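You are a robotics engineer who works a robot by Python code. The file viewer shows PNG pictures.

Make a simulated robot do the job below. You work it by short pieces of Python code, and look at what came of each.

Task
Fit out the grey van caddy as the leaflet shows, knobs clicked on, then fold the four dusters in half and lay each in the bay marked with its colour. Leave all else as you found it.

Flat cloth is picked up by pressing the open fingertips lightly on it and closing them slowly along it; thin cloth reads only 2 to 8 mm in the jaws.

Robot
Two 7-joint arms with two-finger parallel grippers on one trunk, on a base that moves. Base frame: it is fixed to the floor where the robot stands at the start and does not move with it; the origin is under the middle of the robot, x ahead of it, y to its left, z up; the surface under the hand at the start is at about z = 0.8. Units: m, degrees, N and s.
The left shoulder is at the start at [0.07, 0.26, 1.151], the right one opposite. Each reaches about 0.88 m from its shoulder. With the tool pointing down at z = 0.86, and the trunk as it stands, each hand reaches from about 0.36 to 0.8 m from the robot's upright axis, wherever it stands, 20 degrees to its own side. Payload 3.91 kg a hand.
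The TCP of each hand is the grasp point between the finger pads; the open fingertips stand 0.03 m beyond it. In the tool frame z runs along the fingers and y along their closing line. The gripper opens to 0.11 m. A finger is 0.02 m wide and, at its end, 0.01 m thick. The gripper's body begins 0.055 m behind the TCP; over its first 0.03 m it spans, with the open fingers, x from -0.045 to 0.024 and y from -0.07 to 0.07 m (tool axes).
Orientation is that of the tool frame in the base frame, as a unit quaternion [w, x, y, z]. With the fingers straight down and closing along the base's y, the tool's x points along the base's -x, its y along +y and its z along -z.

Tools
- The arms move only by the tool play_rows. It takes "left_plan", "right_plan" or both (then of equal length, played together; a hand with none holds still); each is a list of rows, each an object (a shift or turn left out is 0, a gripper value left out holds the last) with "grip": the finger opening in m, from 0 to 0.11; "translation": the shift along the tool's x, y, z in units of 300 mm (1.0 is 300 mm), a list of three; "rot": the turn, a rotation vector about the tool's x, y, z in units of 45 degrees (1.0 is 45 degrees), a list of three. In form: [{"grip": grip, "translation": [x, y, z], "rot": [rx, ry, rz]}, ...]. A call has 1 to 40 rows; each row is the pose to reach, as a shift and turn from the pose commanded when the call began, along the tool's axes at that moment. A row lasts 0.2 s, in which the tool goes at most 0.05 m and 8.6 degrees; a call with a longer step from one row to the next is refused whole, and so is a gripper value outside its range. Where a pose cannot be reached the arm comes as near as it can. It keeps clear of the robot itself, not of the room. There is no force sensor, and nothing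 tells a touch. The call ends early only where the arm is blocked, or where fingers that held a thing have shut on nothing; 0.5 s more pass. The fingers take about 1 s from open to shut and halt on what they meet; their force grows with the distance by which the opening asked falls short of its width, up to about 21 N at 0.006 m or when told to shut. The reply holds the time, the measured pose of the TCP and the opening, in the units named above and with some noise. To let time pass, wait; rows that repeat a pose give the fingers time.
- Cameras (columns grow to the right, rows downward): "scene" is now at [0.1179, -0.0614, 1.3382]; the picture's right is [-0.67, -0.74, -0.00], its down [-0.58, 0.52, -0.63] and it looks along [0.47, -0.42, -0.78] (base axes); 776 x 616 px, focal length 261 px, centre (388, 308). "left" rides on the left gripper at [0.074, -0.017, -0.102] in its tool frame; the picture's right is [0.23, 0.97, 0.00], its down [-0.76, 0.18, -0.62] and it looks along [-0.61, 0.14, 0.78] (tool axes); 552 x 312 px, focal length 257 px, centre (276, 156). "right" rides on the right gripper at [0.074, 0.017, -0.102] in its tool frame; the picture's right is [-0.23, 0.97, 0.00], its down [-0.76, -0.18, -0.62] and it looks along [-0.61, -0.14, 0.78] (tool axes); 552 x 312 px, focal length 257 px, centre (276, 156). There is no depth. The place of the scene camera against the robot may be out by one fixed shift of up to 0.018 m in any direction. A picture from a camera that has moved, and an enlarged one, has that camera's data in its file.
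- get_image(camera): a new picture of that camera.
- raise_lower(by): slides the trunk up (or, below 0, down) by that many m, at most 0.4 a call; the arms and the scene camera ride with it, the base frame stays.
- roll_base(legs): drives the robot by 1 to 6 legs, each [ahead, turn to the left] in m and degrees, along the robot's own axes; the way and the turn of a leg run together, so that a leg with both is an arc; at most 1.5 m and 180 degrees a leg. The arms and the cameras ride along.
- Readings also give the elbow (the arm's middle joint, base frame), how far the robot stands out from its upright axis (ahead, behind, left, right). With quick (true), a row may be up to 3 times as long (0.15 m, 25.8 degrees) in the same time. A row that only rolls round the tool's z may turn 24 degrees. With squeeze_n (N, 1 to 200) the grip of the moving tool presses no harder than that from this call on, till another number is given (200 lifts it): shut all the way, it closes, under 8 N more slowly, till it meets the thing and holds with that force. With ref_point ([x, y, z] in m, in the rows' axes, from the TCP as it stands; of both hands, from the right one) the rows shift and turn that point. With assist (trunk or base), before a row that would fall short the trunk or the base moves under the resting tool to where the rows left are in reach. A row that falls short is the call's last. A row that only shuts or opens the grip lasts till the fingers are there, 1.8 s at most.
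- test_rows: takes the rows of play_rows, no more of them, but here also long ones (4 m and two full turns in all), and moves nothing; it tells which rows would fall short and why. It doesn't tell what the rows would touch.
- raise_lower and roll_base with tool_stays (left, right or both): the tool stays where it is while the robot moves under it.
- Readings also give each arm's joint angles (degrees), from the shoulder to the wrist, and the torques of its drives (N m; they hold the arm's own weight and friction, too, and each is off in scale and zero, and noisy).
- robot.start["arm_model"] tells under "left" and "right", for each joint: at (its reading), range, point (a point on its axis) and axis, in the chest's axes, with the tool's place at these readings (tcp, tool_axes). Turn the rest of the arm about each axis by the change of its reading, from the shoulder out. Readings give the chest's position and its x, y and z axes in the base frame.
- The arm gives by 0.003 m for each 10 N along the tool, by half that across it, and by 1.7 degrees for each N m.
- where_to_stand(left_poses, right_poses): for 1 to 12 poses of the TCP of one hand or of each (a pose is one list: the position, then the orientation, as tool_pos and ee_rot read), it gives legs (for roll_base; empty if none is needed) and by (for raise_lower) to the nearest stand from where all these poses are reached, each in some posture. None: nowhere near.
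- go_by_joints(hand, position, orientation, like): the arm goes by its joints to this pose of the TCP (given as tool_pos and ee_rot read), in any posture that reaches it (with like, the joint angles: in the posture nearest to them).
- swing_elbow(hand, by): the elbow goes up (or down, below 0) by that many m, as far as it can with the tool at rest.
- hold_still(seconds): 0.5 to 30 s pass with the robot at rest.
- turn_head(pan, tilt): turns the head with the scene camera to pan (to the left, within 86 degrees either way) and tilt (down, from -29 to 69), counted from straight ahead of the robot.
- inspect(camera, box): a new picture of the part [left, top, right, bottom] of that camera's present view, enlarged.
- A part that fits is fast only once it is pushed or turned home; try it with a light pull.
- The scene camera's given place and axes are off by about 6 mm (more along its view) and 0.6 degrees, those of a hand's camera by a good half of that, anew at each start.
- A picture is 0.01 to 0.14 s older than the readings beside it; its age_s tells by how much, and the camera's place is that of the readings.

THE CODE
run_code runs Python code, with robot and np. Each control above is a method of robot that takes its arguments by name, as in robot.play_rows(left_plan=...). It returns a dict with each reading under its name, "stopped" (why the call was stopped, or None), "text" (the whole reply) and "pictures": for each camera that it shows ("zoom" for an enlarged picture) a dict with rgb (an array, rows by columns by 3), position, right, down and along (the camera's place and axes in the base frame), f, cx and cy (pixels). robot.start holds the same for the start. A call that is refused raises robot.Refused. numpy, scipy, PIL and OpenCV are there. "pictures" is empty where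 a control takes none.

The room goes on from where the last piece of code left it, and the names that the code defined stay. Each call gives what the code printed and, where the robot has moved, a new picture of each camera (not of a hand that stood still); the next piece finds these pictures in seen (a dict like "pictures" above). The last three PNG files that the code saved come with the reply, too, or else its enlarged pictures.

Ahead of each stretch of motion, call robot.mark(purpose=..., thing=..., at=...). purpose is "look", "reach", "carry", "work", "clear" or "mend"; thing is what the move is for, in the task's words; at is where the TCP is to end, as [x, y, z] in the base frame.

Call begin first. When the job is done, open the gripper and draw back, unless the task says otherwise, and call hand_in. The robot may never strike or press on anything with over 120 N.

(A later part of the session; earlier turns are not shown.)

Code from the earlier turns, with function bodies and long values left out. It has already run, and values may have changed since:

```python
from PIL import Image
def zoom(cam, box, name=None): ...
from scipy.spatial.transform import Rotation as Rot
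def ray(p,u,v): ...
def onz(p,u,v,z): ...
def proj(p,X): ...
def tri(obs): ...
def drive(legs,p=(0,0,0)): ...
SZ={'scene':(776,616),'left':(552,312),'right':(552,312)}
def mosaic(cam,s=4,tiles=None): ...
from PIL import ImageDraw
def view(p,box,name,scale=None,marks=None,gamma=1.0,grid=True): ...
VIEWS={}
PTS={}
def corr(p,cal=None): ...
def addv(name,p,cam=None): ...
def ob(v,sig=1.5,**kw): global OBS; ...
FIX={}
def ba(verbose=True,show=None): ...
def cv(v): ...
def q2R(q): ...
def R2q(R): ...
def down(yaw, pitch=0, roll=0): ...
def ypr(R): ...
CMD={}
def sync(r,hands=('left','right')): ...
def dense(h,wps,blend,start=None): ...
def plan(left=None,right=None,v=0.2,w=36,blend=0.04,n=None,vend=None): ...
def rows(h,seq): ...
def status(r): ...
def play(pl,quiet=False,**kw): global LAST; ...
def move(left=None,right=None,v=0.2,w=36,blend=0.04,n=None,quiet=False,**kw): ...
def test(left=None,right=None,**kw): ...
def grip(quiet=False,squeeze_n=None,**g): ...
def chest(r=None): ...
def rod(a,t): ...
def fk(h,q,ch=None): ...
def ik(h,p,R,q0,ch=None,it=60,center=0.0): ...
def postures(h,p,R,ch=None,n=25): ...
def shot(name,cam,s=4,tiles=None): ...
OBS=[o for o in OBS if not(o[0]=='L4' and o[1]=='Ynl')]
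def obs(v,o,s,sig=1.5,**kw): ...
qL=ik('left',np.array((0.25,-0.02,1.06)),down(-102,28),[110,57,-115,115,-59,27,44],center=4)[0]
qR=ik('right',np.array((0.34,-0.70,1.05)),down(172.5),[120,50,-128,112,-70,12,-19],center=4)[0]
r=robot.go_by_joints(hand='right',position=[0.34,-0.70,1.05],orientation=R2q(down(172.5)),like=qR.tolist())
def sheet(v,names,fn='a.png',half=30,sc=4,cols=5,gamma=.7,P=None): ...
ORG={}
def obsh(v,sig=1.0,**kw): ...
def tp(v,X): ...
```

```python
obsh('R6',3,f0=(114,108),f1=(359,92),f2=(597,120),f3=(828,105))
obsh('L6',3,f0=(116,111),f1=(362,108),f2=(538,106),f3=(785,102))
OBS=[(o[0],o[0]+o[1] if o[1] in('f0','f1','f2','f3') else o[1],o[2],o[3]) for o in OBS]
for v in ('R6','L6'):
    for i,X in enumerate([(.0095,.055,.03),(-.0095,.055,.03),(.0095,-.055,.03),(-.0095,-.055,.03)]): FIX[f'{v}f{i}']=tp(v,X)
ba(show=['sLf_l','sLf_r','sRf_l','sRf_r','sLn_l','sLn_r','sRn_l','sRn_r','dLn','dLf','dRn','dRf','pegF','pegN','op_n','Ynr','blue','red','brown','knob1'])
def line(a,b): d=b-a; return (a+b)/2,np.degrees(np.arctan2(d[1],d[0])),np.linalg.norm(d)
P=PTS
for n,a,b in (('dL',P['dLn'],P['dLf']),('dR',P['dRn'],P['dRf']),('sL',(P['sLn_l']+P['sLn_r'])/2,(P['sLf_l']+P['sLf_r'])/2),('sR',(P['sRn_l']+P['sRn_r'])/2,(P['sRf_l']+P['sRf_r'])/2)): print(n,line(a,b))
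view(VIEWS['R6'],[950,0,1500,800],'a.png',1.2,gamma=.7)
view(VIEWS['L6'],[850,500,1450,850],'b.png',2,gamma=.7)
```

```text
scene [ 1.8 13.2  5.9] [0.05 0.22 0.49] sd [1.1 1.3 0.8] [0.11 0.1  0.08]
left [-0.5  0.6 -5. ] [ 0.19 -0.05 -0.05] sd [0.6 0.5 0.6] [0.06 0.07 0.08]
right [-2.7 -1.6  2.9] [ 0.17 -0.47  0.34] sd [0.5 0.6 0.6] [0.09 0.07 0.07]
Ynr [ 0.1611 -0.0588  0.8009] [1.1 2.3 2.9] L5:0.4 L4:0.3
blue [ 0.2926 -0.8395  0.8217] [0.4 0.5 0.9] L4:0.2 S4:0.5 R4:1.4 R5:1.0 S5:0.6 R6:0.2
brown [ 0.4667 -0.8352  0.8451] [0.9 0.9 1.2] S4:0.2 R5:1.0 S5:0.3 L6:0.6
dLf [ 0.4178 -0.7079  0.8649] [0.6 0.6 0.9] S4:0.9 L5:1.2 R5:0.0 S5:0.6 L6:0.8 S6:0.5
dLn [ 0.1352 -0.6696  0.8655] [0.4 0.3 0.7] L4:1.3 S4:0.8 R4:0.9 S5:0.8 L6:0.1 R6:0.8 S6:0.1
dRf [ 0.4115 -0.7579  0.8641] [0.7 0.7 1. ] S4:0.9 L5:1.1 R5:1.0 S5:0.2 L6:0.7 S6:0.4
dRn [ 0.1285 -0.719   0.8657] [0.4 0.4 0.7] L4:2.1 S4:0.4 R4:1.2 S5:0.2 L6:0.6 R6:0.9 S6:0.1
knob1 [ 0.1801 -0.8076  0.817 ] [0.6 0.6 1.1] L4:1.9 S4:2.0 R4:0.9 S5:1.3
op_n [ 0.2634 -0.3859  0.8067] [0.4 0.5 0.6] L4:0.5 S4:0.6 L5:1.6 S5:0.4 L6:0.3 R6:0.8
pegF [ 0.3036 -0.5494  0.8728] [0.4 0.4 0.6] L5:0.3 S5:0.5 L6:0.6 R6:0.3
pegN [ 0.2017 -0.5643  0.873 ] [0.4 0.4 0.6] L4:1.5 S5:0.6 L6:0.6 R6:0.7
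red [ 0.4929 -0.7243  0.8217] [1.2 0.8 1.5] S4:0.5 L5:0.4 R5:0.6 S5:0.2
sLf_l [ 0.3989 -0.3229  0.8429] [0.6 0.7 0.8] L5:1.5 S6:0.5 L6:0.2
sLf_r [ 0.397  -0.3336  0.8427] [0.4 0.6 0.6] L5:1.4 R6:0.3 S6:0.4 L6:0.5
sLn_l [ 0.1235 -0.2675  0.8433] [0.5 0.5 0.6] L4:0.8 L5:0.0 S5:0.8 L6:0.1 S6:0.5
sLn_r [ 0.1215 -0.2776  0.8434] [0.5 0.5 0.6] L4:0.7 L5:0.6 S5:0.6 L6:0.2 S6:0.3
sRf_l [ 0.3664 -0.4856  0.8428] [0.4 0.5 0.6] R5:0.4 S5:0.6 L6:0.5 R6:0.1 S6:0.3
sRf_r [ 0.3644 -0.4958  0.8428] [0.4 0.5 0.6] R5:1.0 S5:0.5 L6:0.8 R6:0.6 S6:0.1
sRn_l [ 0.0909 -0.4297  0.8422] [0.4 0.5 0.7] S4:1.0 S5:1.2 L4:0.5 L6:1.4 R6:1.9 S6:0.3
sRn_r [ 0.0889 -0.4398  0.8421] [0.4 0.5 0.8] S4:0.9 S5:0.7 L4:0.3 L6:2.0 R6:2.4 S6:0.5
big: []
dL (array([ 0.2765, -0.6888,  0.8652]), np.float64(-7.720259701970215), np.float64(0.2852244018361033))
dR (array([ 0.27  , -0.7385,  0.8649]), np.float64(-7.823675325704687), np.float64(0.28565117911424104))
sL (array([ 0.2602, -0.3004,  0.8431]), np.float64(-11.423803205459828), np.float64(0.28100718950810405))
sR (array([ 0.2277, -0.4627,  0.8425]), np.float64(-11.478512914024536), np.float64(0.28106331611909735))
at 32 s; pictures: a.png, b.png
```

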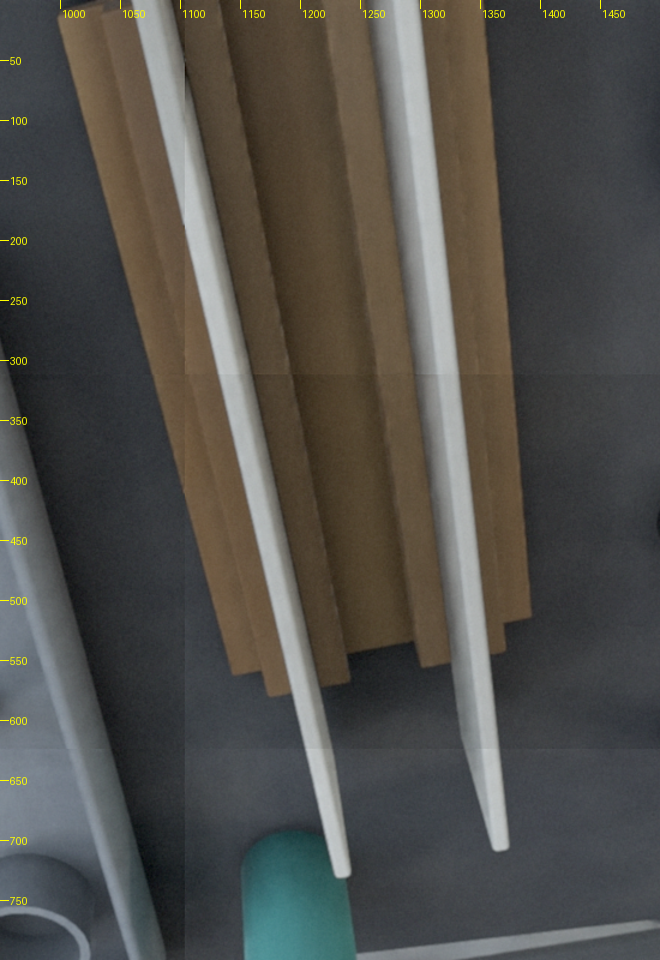

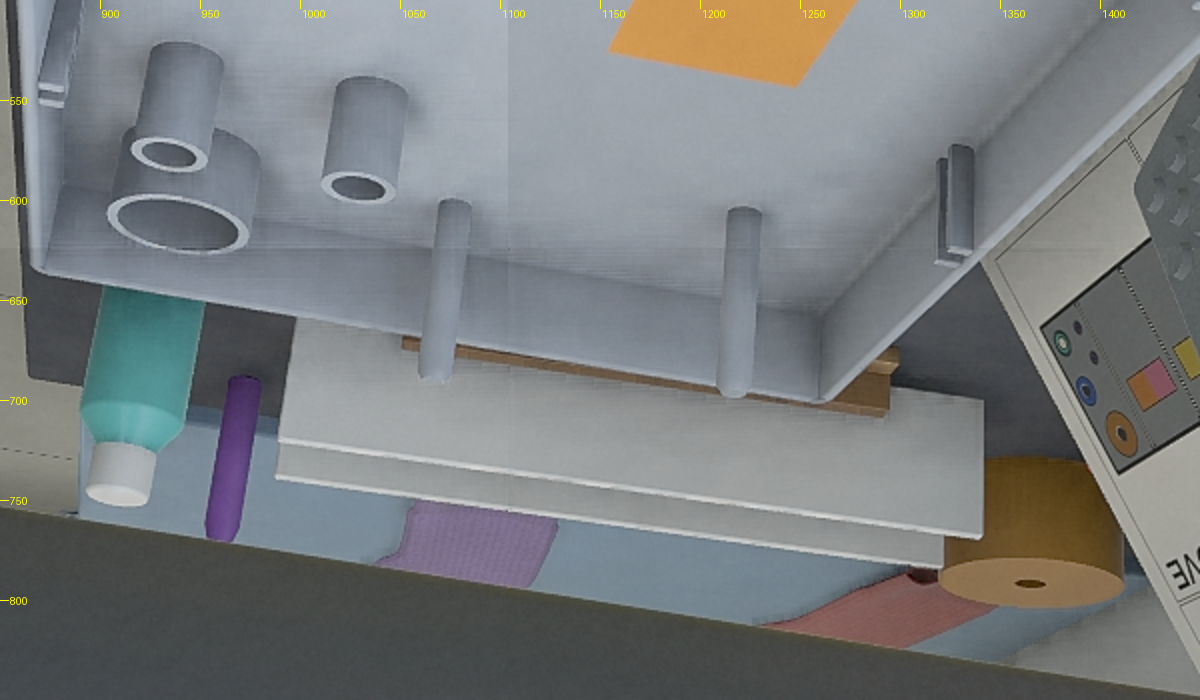

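```python
c=np.array([0.2765,-0.6888,0.862]); Rd=down(180-7.72)
robot.mark(purpose="reach", thing="first divider", at=c.tolist())
r=move(right=[(c+[0,0,0.075],Rd,0.035),(c,Rd,0.035)],v=0.15)
shot('R7','right')
view(VIEWS['R7'],[600,0,1700,900],'a.png',1,gamma=.7,marks=[proj(cv('R7'),np.array([PTS['dLn'],PTS['dLn']*.3+PTS['dLf']*.7]))])
```

```text
left [ 0.2501 -0.02    1.0601] ypr [-102.09   27.98    0.17] g 0.1099 err mm [-0.1  0.   0.1] j [110.0, 58.6, -112.9, 114.4, -61.7, 28.6, 42.6] tq [11.46, -6.3, 9.61, -0.75, 0.7, 0.53, 0.0]
right [ 0.2766 -0.689   0.8611] ypr [172.43  -0.02   0.23] g 0.0353 err mm [ 0.1 -0.2 -0.9] j [90.0, 52.6, -124.8, 116.3, -58.3, -14.7, -17.3] tq [16.46, 0.83, 6.37, 3.02, -0.02, -0.03, -0.17]
t 34.6 stopped None chest [-0.1589, -0.3635, 1.2703]
at 35 s; pictures: scene, right, a.png
```

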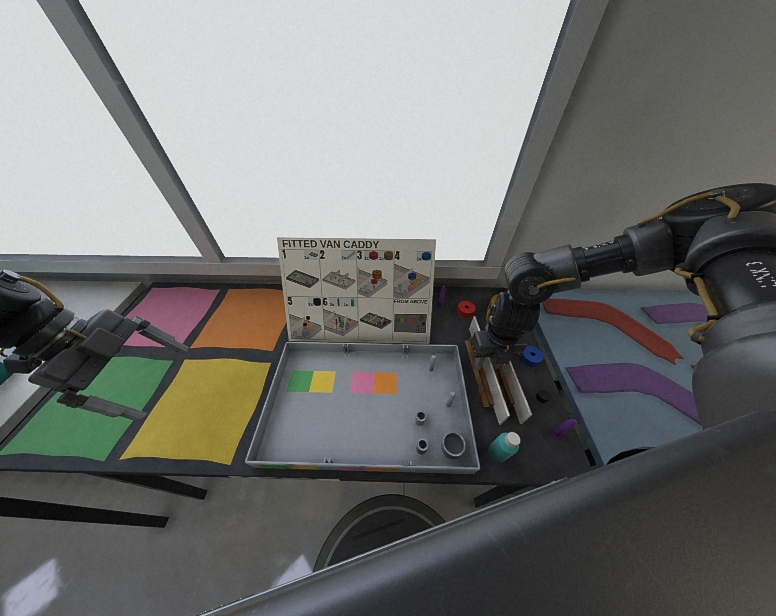

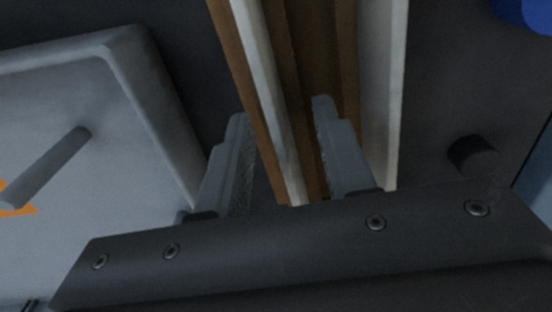

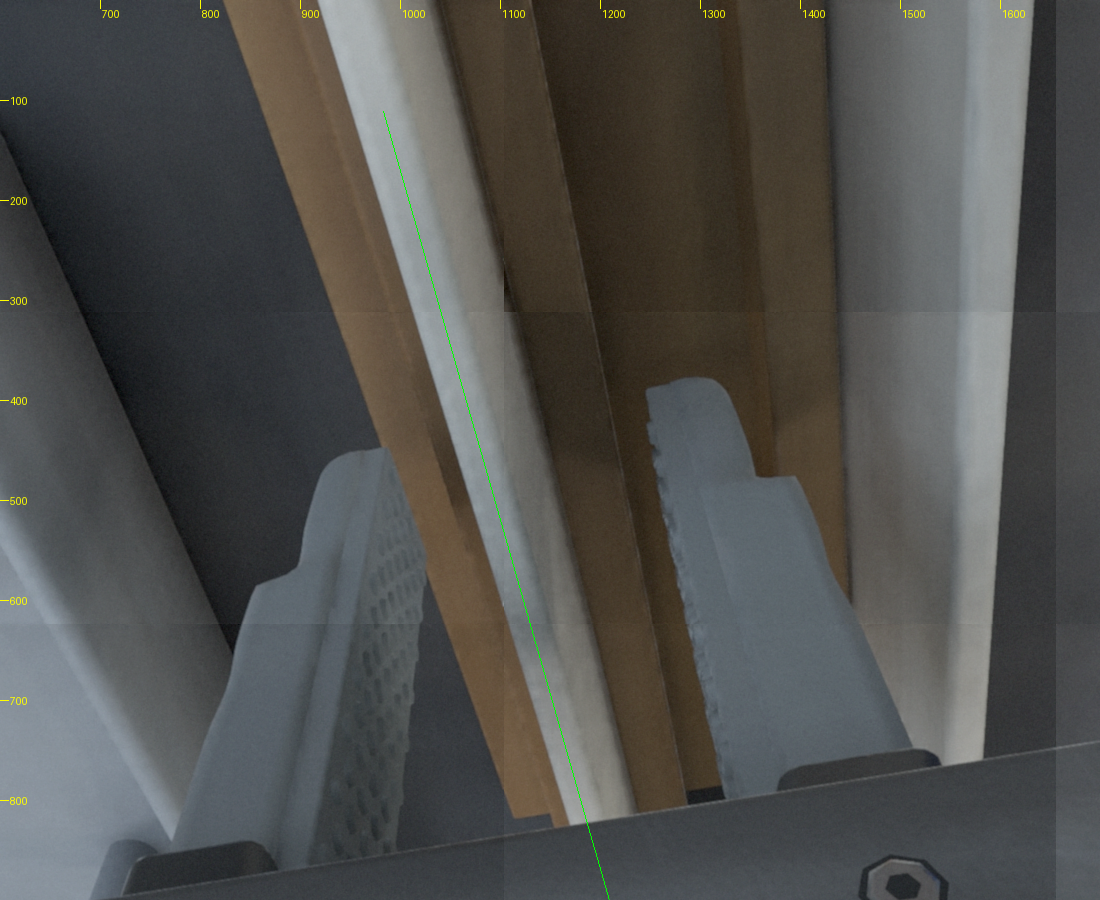

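```python
r=grip(right=0.0)
G1=(np.array(r['right_tool_pos']),q2R(r['right_ee_rot']))
sL=np.array([0.2602,-0.3004,0.0]); Rs=down(180-11.45)
test(right=[(c+[0,0,0.1],Rd),(sL+[0,0,0.96],Rs),(sL+[0,0,0.86],Rs)])
assert 0.001<r['right_grip_width']<0.008
robot.mark(purpose="carry", thing="first divider", at=[0.2602,-0.3004,0.862])
r=move(right=[(c+[0,0,0.10],Rd),(sL+[0,0,0.96],Rs),(sL+[0,0,0.909],Rs)],v=0.2,blend=0.035)
shot('R8','right');shot('L8','left');shot('S8','scene',4,lambda i,j:0<i<3 and 1<j<4)
```

```text
left [ 0.2502 -0.0201  1.0601] ypr [-102.09   27.98    0.17] g 0.1099 err mm [ 0.  -0.1  0.1] j [110.0, 58.5, -112.9, 114.4, -61.7, 28.6, 42.6] tq [11.68, -5.95, 9.6, -0.67, 0.71, 0.5, 0.05]
right [ 0.2767 -0.6889  0.8621] ypr [172.43  -0.02   0.23] g 0.0046 err mm [ 0.2 -0.1  0.1] j [90.1, 52.6, -124.7, 116.4, -58.4, -14.6, -17.2] tq [16.43, 0.69, 6.15, 3.18, -0.1, -0.07, -0.15]
t 35.4 stopped None chest [-0.1589, -0.3636, 1.2703]
17 rows: every row is in reach
left [ 0.2502 -0.0195  1.0599] ypr [-102.09   27.98    0.17] g 0.1099 err mm [ 0.   0.5 -0.1] j [110.0, 58.5, -112.9, 114.4, -61.7, 28.6, 42.6] tq [11.42, -5.51, 9.54, -0.79, 0.73, 0.55, 0.02]
right [ 0.259  -0.3002  0.908 ] ypr [168.75  -0.1   -0.13] g 0.0046 err mm [-1.2  0.2 -1. ] j [91.4, -6.0, -112.9, 97.5, -66.9, -1.7, 29.6] tq [21.23, 0.7, 7.16, 1.75, -0.08, -0.11, -0.12]
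t 39.1 stopped None chest [-0.159, -0.3629, 1.2702]
at 39 s; pictures: scene, right, 172_zoom.png, 173_zoom.png, 174_zoom.png
```

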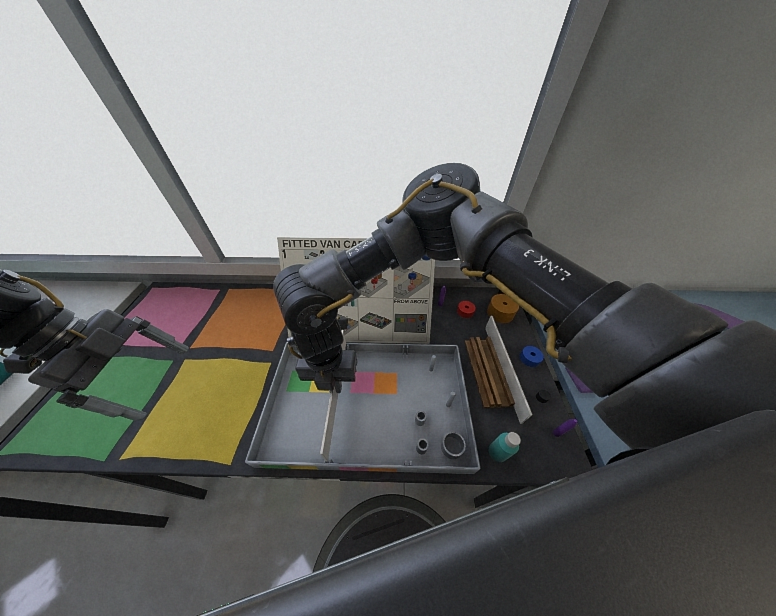

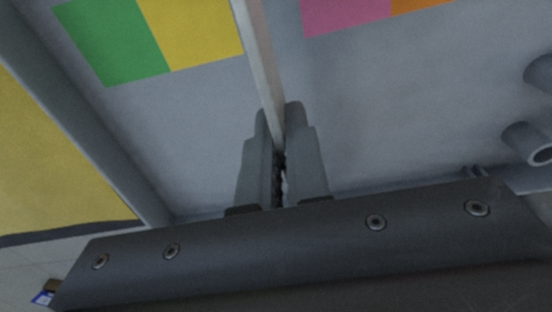

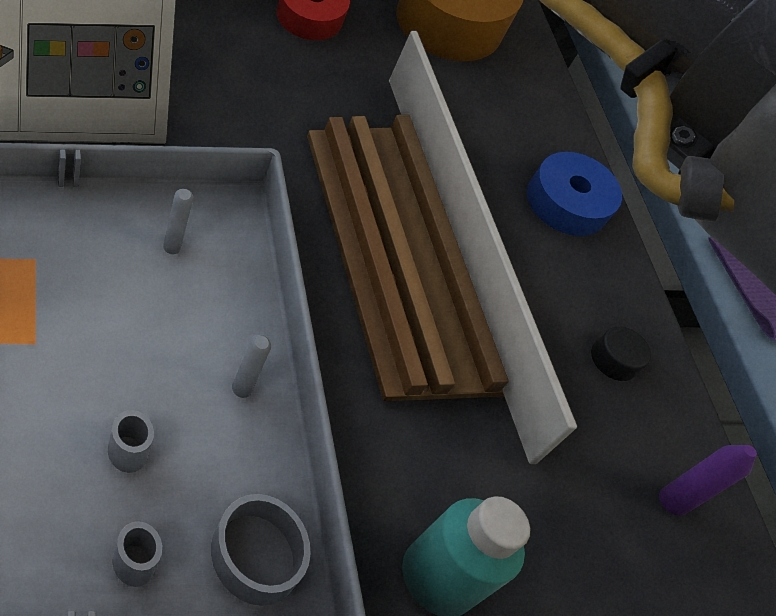

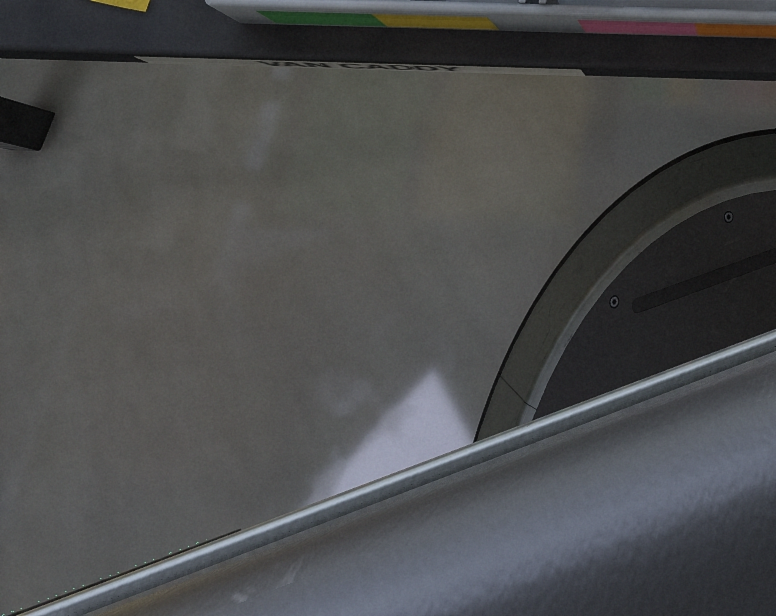

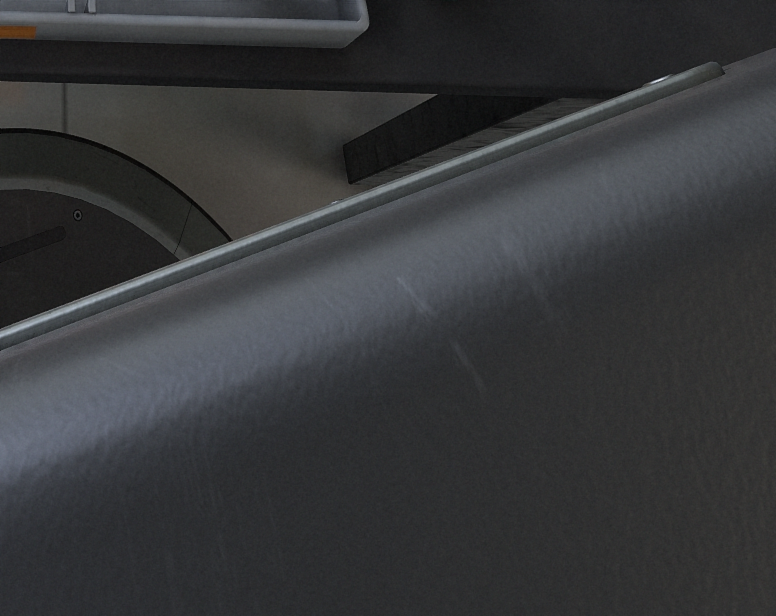

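```python
r=robot.get_image(camera='right'); print(r.keys()); print(r['text'])
def camR(p):
    U,_,Vt=np.linalg.svd(np.array([p['right'],p['down'],p['along']],float).T); return Rot.from_matrix(U@Vt)
for cam in ('left','right'):
    for v,p in VIEWS.items():
        if p['cam']==cam and 'tcp' in p: print(v,p['R'].inv().apply(p['position']-p['tcp']),np.degrees((p['R'].inv()*camR(p)).as_rotvec()))
def held(X,G,now): return now[0]+now[1].apply(G[1].inv().apply(X-G[0]))
now=(VIEWS['R8']['tcp'],VIEWS['R8']['R'])
Q={'nt':held(PTS['dLn'],G1,now),'ft':held(PTS['dLf'],G1,now),'nb':held(PTS['dLn']-[0,0,.059],G1,now),'fb':held(PTS['dLf']-[0,0,.059],G1,now)}
Q.update({k:PTS[k] for k in ('sLn_l','sLf_l')})
print(Q)
sheet('S8',list(Q),'a.png',P=Q,half=50,sc=4,cols=3); sheet('L8',list(Q),'b.png',P=Q,half=50,sc=4,cols=3)
```

```text
dict_keys(['stopped', 'text', 'taken', 'pictures'])
taken
L5 [ 0.0742 -0.0156 -0.1016] [-32.4305 -25.8187  73.7824]
L6 [ 0.0754 -0.018  -0.1023] [-32.5691 -25.8994  73.7153]
L8 [ 0.0754 -0.0181 -0.1024] [-32.5814 -25.911   73.7239]
R5 [ 0.0741  0.0172 -0.1016] [-27.329  -34.4728  98.7383]
R6 [ 0.0738  0.0172 -0.1015] [-27.5308 -34.5171  98.7475]
R7 [ 0.0738  0.0172 -0.1014] [-27.5353 -34.5414  98.7734]
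R8 [ 0.0738  0.0172 -0.1015] [-27.5534 -34.4919  98.7206]
{'nt': array([ 0.119 , -0.2719,  0.9112]), 'ft': array([ 0.3986, -0.3283,  0.911 ]), 'nb': array([ 0.1191, -0.2715,  0.8522]), 'fb': array([ 0.3987, -0.3279,  0.852 ]), 'sLn_l': array([ 0.1235, -0.2675,  0.8433]), 'sLf_l': array([ 0.3989, -0.3229,  0.8429])}
at 39 s; pictures: a.png, b.png
```

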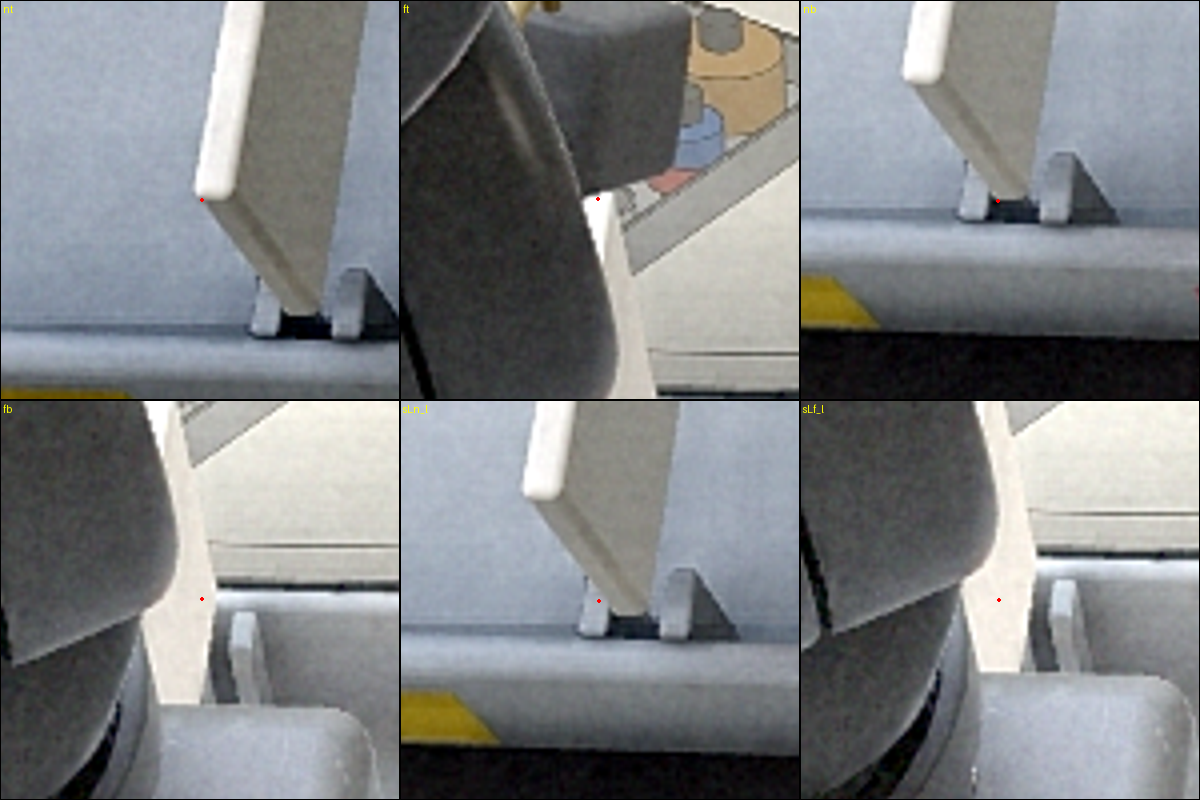

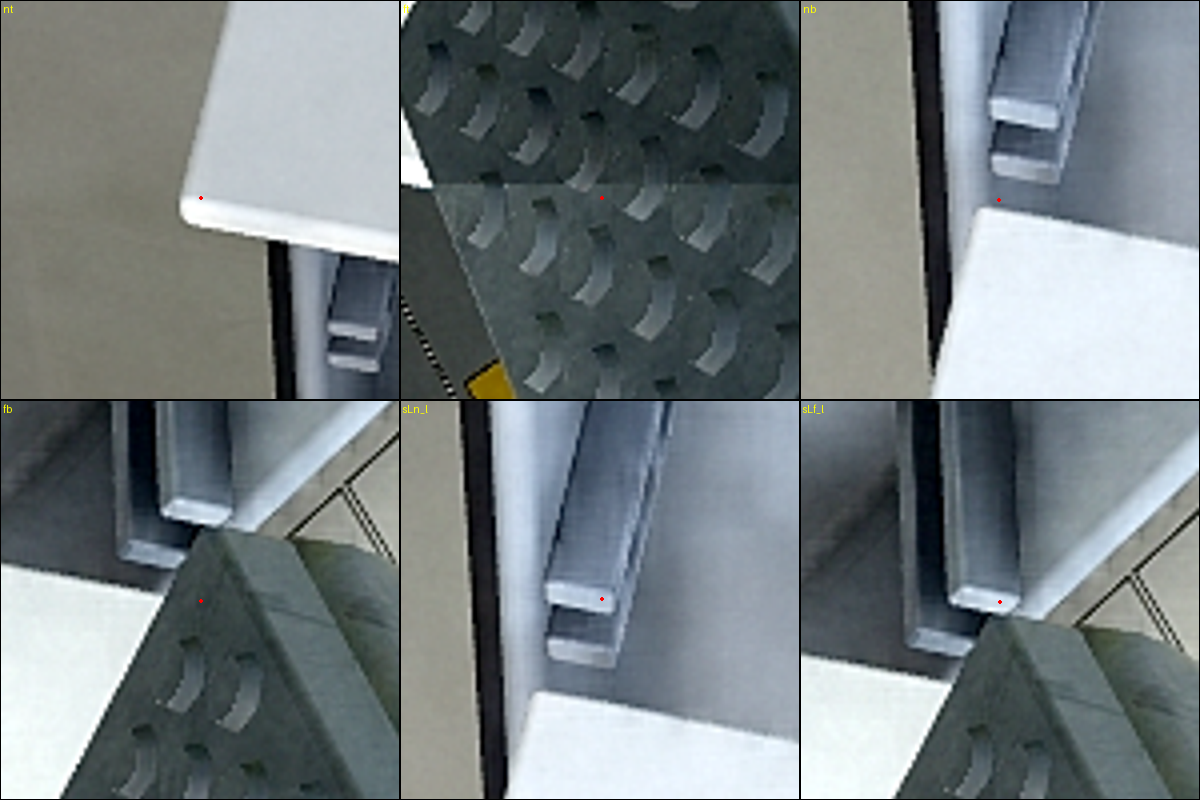

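```python
obsh('S8',d1nt=(0,0)) if False else None
def rawsh(v,n,uv):
    x0,y0,ox,oy,sc=ORG[v][n]; return np.array((x0+(uv[0]-ox)/sc,y0+(uv[1]-oy)/sc))
m=dict(Snt=rawsh('S8','nt',(214,196)),Sft=rawsh('S8','ft',(602,195)),Snb=rawsh('S8','nb',(1013,198)),Lnt=rawsh('L8','nt',(182,213)),Lnb=rawsh('L8','nb',(979,207)))
VIEWS['L8']['dv']=VIEWS['L6']['dv']
sheet('S8',['sLn_l','sLn_r','sLf_r','sRn_l','sRn_r','sRf_l','sRf_r','o_nr','op_n','g_nl','g_fl','p_nl'],'a.png',half=15,sc=6,cols=6)
sheet('L8',['sLn_l','sLn_r','sLf_l','sLf_r','gy_n','gy_f'],'b.png',half=15,sc=6,cols=6)
sheet('R8',['g_nl','gy_n','y_nr','p_nl','op_n','slvN','sRn_l','sRn_r'],'c.png',half=50,sc=3,cols=4)
```

```text
at 39 s; pictures: a.png, b.png, c.png
```

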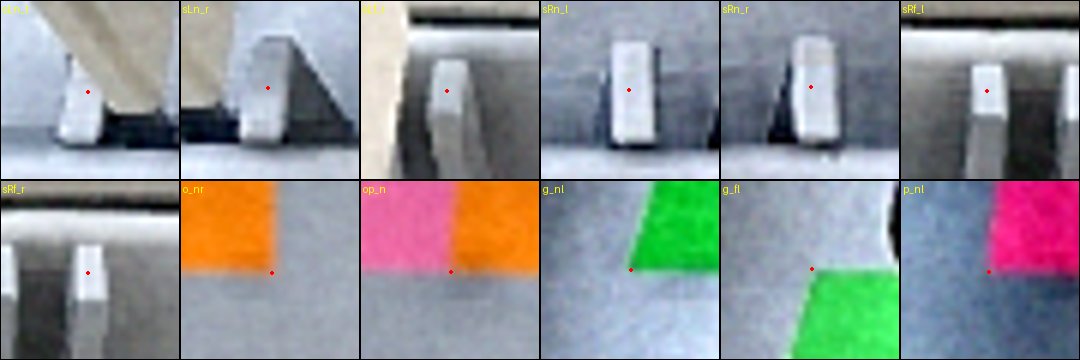

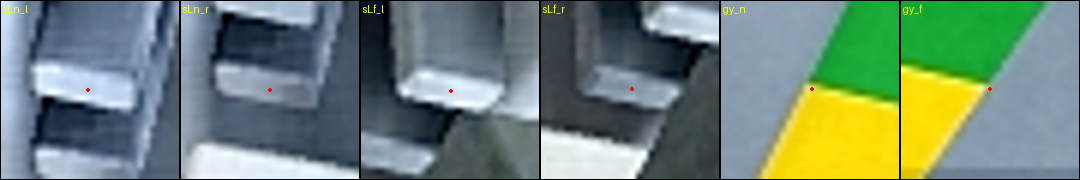

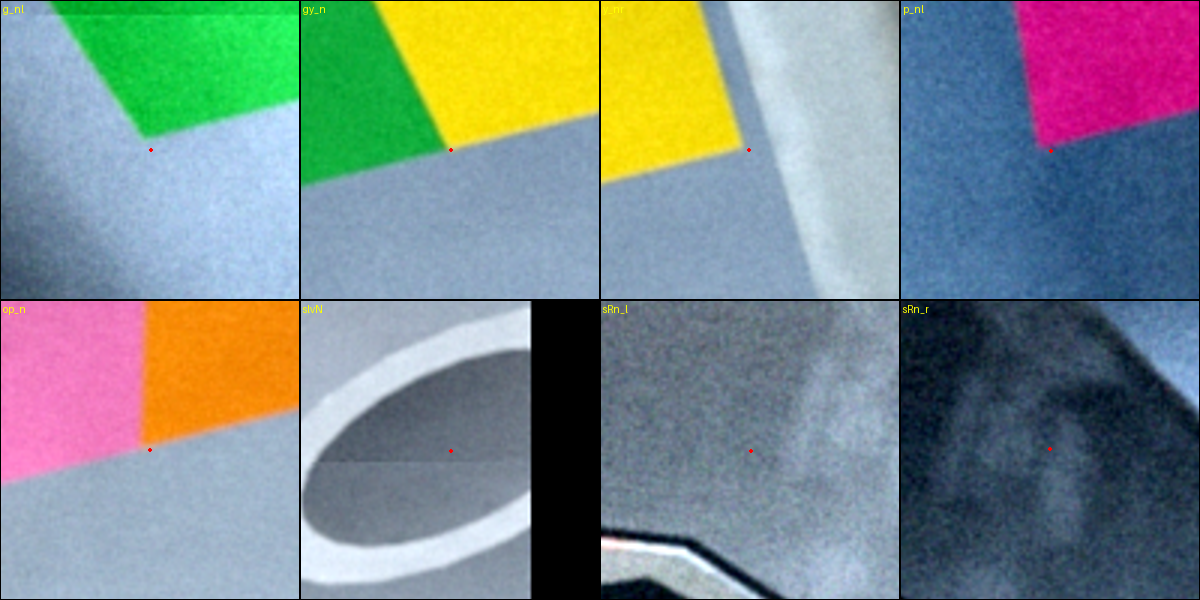

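```python
obsh('S8',sLn_l=(85,93),sLn_r=(267,90),sLf_r=(448,87),sRn_l=(633,91),sRn_r=(816,88),sRf_l=(988,90),sRf_r=(89,272),o_nr=(273,271),op_n=(451,271),g_nl=(629,270),g_fl=(815,268),p_nl=(988,272))
obsh('L8',sLn_l=(86,86),sLn_r=(267,85),sLf_l=(451,89),gy_n=(809,84),gy_f=(990,86))
obsh('R8',g_nl=(146,138),gy_n=(448,149),y_nr=(743,148),p_nl=(1039,148),op_n=(141,445))
ob('S8',1,d1nt=m['Snt']); ob('L8',1,d1nt=m['Lnt'])
ba(show=['d1nt','sLn_l','sLn_r','sLf_l','sLf_r'])
print({v:np.round(np.r_[VIEWS[v]['dv'][:3]*1000,np.degrees(VIEWS[v]['dv'][3:])],2) for v in VIEWS if 'dv' in VIEWS[v]})
a=(PTS['sLn_l']+PTS['sLn_r'])/2; b=(PTS['sLf_l']+PTS['sLf_r'])/2; u=(b-a)/np.linalg.norm(b-a); w=np.cross([0,0,1],u); mid=(a+b)/2
def loc(X): return np.round(np.array([(X-mid)@u,(X-mid)@w,X[2]])*1000,1)
print('nt',loc(PTS['d1nt']),'tcp',loc(now[0]))
for z in (0.910,0.912): print('ft',loc(onz(cv('S8'),*m['Sft'],z)))
for z in (0.852,0.855): print('nb',loc(onz(cv('S8'),*m['Snb'],z)),loc(onz(cv('L8'),*m['Lnb'],z)))
view(VIEWS['R8'],[850,0,1350,850],'a.png',1,gamma=.7,marks=[proj(cv('R8'),np.array([tp('R8',(0.05,y,z)),tp('R8',(-0.1,y,z))])) for y,z in ((-.0023,-.003),(.0023,-.003),(.0023,.054))])
```

```text
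scene [ 1.6 13.2  5.7] [0.03 0.21 0.48] sd [1.1 1.2 0.7] [0.11 0.09 0.07]
left [-0.1  0.8 -5.2] [ 0.21 -0.01 -0.04] sd [0.5 0.4 0.6] [0.06 0.06 0.07]
right [-2.5 -1.4  2.8] [ 0.19 -0.48  0.32] sd [0.4 0.5 0.5] [0.08 0.06 0.07]
d1nt [ 0.1187 -0.2731  0.9124] [0.5 0.6 0.7] S8:0.0 L8:0.1
sLf_l [ 0.3989 -0.3226  0.8429] [0.5 0.6 0.7] L5:1.6 S6:0.5 L6:0.2 L8:0.2
sLf_r [ 0.397  -0.3333  0.8427] [0.4 0.5 0.5] L5:1.5 R6:0.3 S6:0.2 L6:0.4 S8:0.5
sLn_l [ 0.1233 -0.2672  0.8434] [0.4 0.4 0.5] L4:0.9 L5:0.1 S5:0.8 L6:0.3 S6:0.3 S8:0.4 L8:0.3
sLn_r [ 0.1213 -0.2773  0.8434] [0.4 0.4 0.5] L4:0.8 L5:0.7 S5:0.4 L6:0.4 S6:0.1 S8:0.2 L8:0.4
big: []
{'L4': array([-0.7 ,  0.04, -0.76,  0.  , -0.07, -0.03]), 'R4': array([-0.02, -0.16, -0.13,  0.03, -0.01,  0.02]), 'S4': array([ 0.37,  0.07, -0.3 ,  0.01,  0.08, -0.01]), 'L5': array([-0.39,  0.04, -0.01, -0.01, -0.06, -0.05]), 'R5': array([ 0.12, -0.06, -0.01,  0.01,  0.03,  0.  ]), 'S5': array([-0.23, -0.11,  0.1 ,  0.01, -0.04,  0.  ]), 'L6': array([ 0.63, -0.11,  0.53,  0.02,  0.06,  0.06]), 'R6': array([-0.24,  0.01,  0.22, -0.02, -0.03, -0.03]), 'S6': array([-0.08,  0.02,  0.07, -0.01, -0.02,  0.01]), 'R8': array([ 0.09,  0.18, -0.04, -0.01, -0.  ,  0.01]), 'L8': array([ 0.44,  0.04,  0.08, -0.01,  0.08,  0.02]), 'S8': array([-0.04,  0.03,  0.12, -0.  , -0.  ,  0.  ])}
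nt [-144.1   -1.6  912.4] tcp [ -1.2  -0.3 908. ]
ft [142.5  -0.1 910. ]
ft [141.   -0.6 912. ]
nb [-143.6   -1.4  852. ] [-144.3   -1.8  852. ]
nb [-144.2   -2.   855. ] [-143.6    2.6  855. ]
at 39 s; pictures: a.png
```

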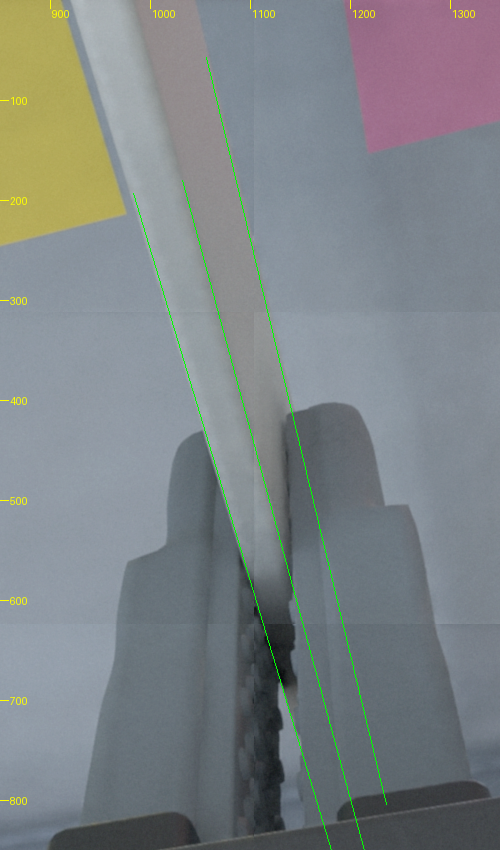

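```python
p1=CMD['right'][0]+w*0.0010+[0,0,-0.007]; R1=Rot.from_euler('z',-0.26,degrees=True)*CMD['right'][1]
r=move(right=[(p1,R1)],v=0.03,n=3)
print(loc(np.array(r['right_tool_pos'])))
def zm(cam,X,half,fn=None,ref=None):
    # sharp picture round the place X
    p0=robot.get_image(camera=cam)['pictures'][cam]; p0['cam']=cam
    uv=proj(corr(p0),X); W,H=SZ[cam]; hw=half; hh=half*H/W
    uv=np.clip(uv,[hw,hh],[W-hw,H-hh])
    p=robot.inspect(camera=cam,box=[uv[0]-hw,uv[1]-hh,uv[0]+hw,uv[1]+hh])['pictures']['zoom']; p['cam']=cam
    if fn: Image.fromarray((255*(p['rgb']/255.)**.75).astype(np.uint8)).save(fn)
    return p
zm('scene',a,20,'a.png'); zm('scene',b,20,'b.png'); zm('left',a,25,'c.png')
```

```text
left [ 0.2502 -0.0198  1.06  ] ypr [-102.09   27.98    0.17] g 0.1099 err mm [0.  0.2 0. ] j [110.0, 58.6, -112.9, 114.4, -61.7, 28.6, 42.6] tq [11.43, -6.16, 9.53, -0.77, 0.74, 0.52, 0.04]
right [ 0.2591 -0.2999  0.9012] ypr [168.29   0.01  -0.11] g 0.0046 err mm [-1.3 -0.5 -0.8] j [91.3, -6.5, -114.4, 96.9, -65.4, -1.7, 29.9] tq [20.57, 1.38, 7.59, 1.57, -0.04, -0.13, -0.14]
t 40.0 stopped None chest [-0.1589, -0.3632, 1.2704]
[ -1.2  -0.  901.2]
at 40 s; pictures: scene, right, a.png, b.png, c.png
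```

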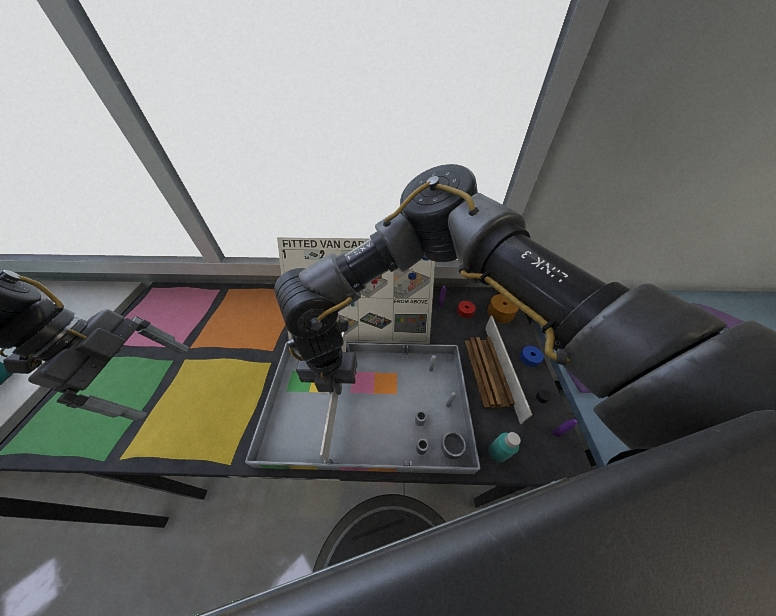

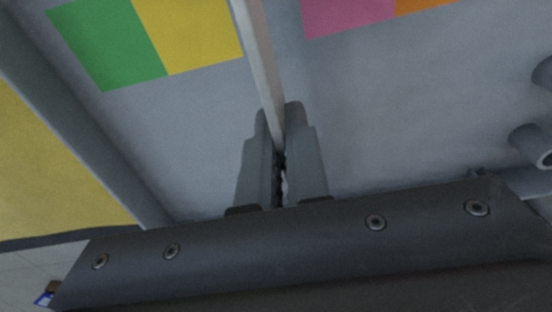

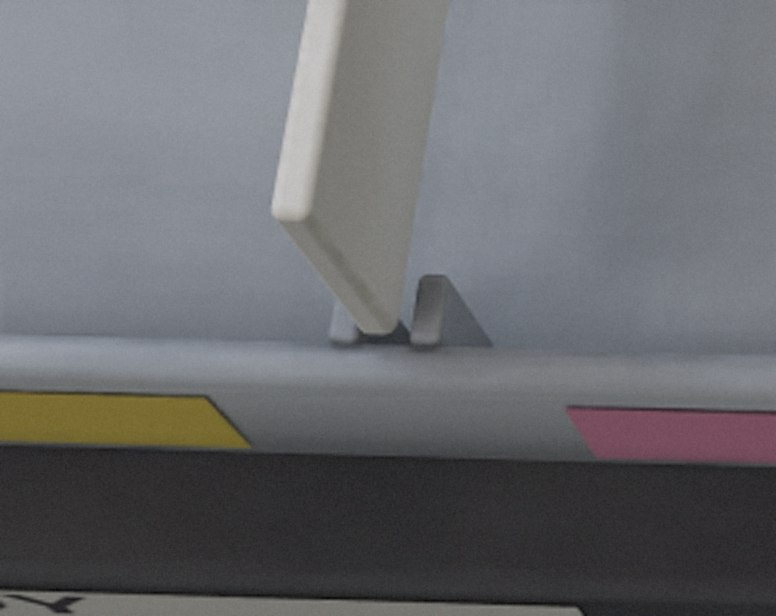

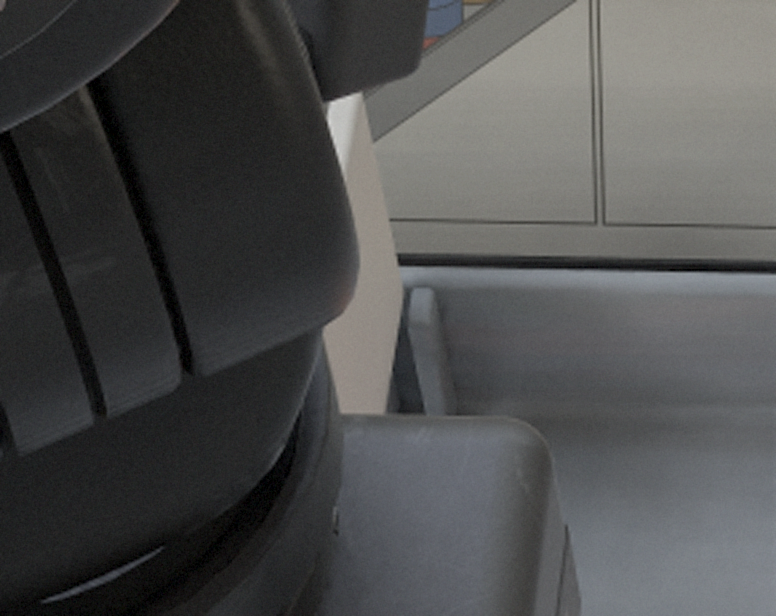

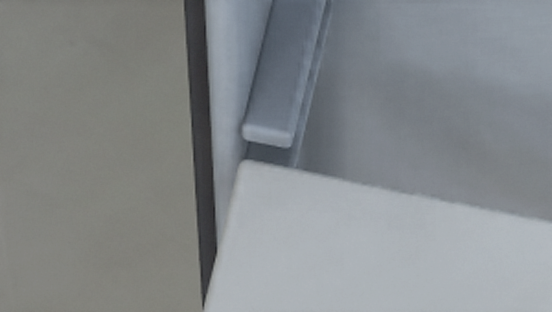

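```python
p1=CMD['right'][0]+w*0.0002+u*0.0012
r=move(right=[(p1+[0,0,-0.001],None),(p1+[0,0,-0.016],None)],v=0.025,blend=0.001)
print(loc(np.array(r['right_tool_pos'])))
zm('scene',a,20,'a.png'); zm('left',mid,130,'b.png');
```

```text
left [ 0.2502 -0.0199  1.0599] ypr [-102.09   27.98    0.17] g 0.1099 err mm [ 0.   0.1 -0.1] j [109.9, 58.5, -112.9, 114.4, -61.7, 28.6, 42.6] tq [11.77, -5.86, 9.62, -0.66, 0.71, 0.54, 0.04]
right [ 0.2607 -0.3001  0.8859] ypr [168.18   0.48  -0.18] g 0.0046 err mm [-0.9 -0.6 -0.1] j [89.4, -6.5, -115.4, 94.9, -64.4, -2.3, 28.2] tq [20.63, -0.16, 6.66, 2.26, -0.19, -0.19, -0.12]
t 41.7 stopped None chest [-0.1588, -0.3634, 1.2704]
[  0.5   0.1 885.9]
at 42 s; pictures: scene, right, a.png, b.png
```

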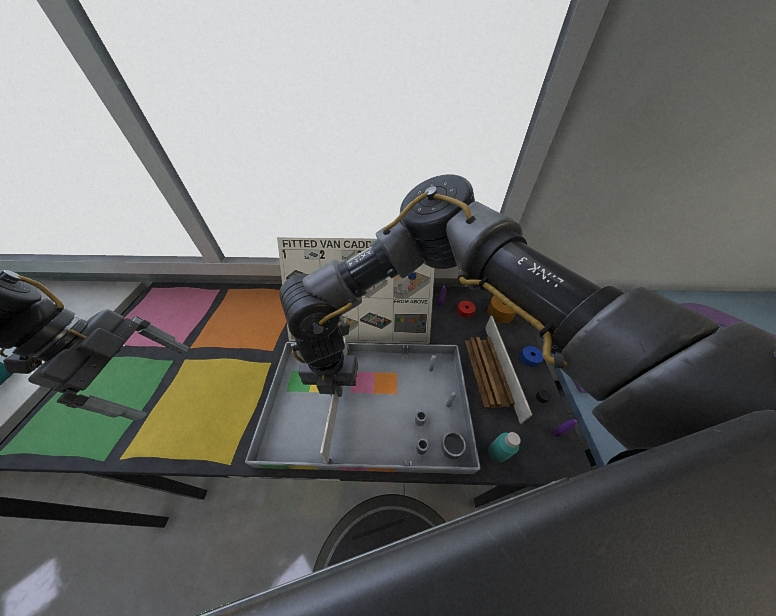

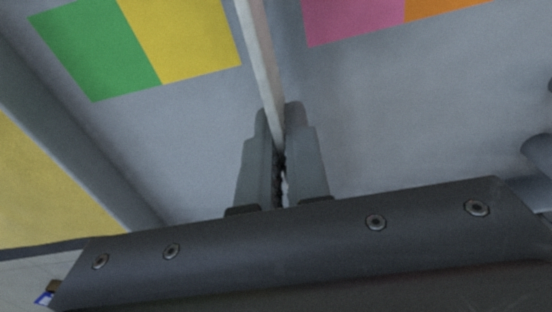

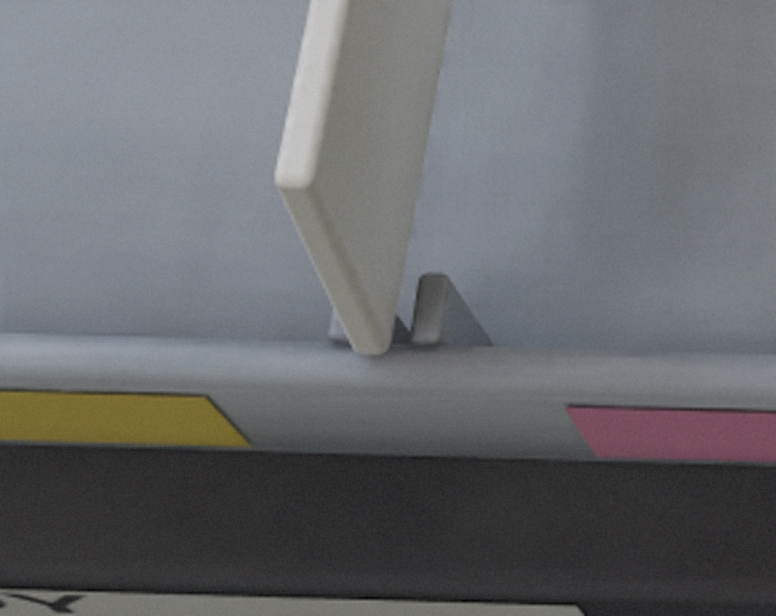

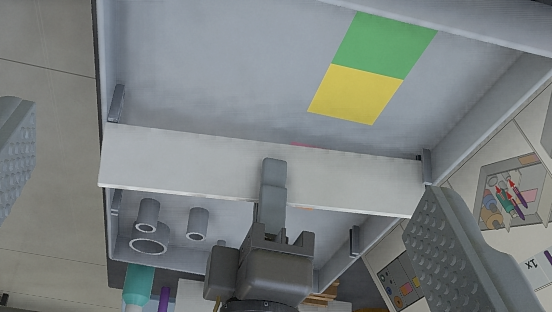

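```python
shot('L9','left',6,lambda i,j:1<i<5 and 0<j<4);shot('S9','scene',4,lambda i,j:i==1 and 1<j<4)
VIEWS['L9']['dv']=VIEWS['L8']['dv']
def W3(s,t,z): return np.array([*(mid+u*s/1000+w*t/1000)[:2],z/1000])
view(VIEWS['L9'],[1200,400,1450,720],'a.png',3,gamma=.7)
view(VIEWS['L9'],[2000,520,2330,820],'b.png',3,gamma=.7)
view(VIEWS['S9'],[1340,1300,1430,1430],'c.png',6,gamma=.7)
```

```text
at 42 s; pictures: a.png, b.png, c.png
```

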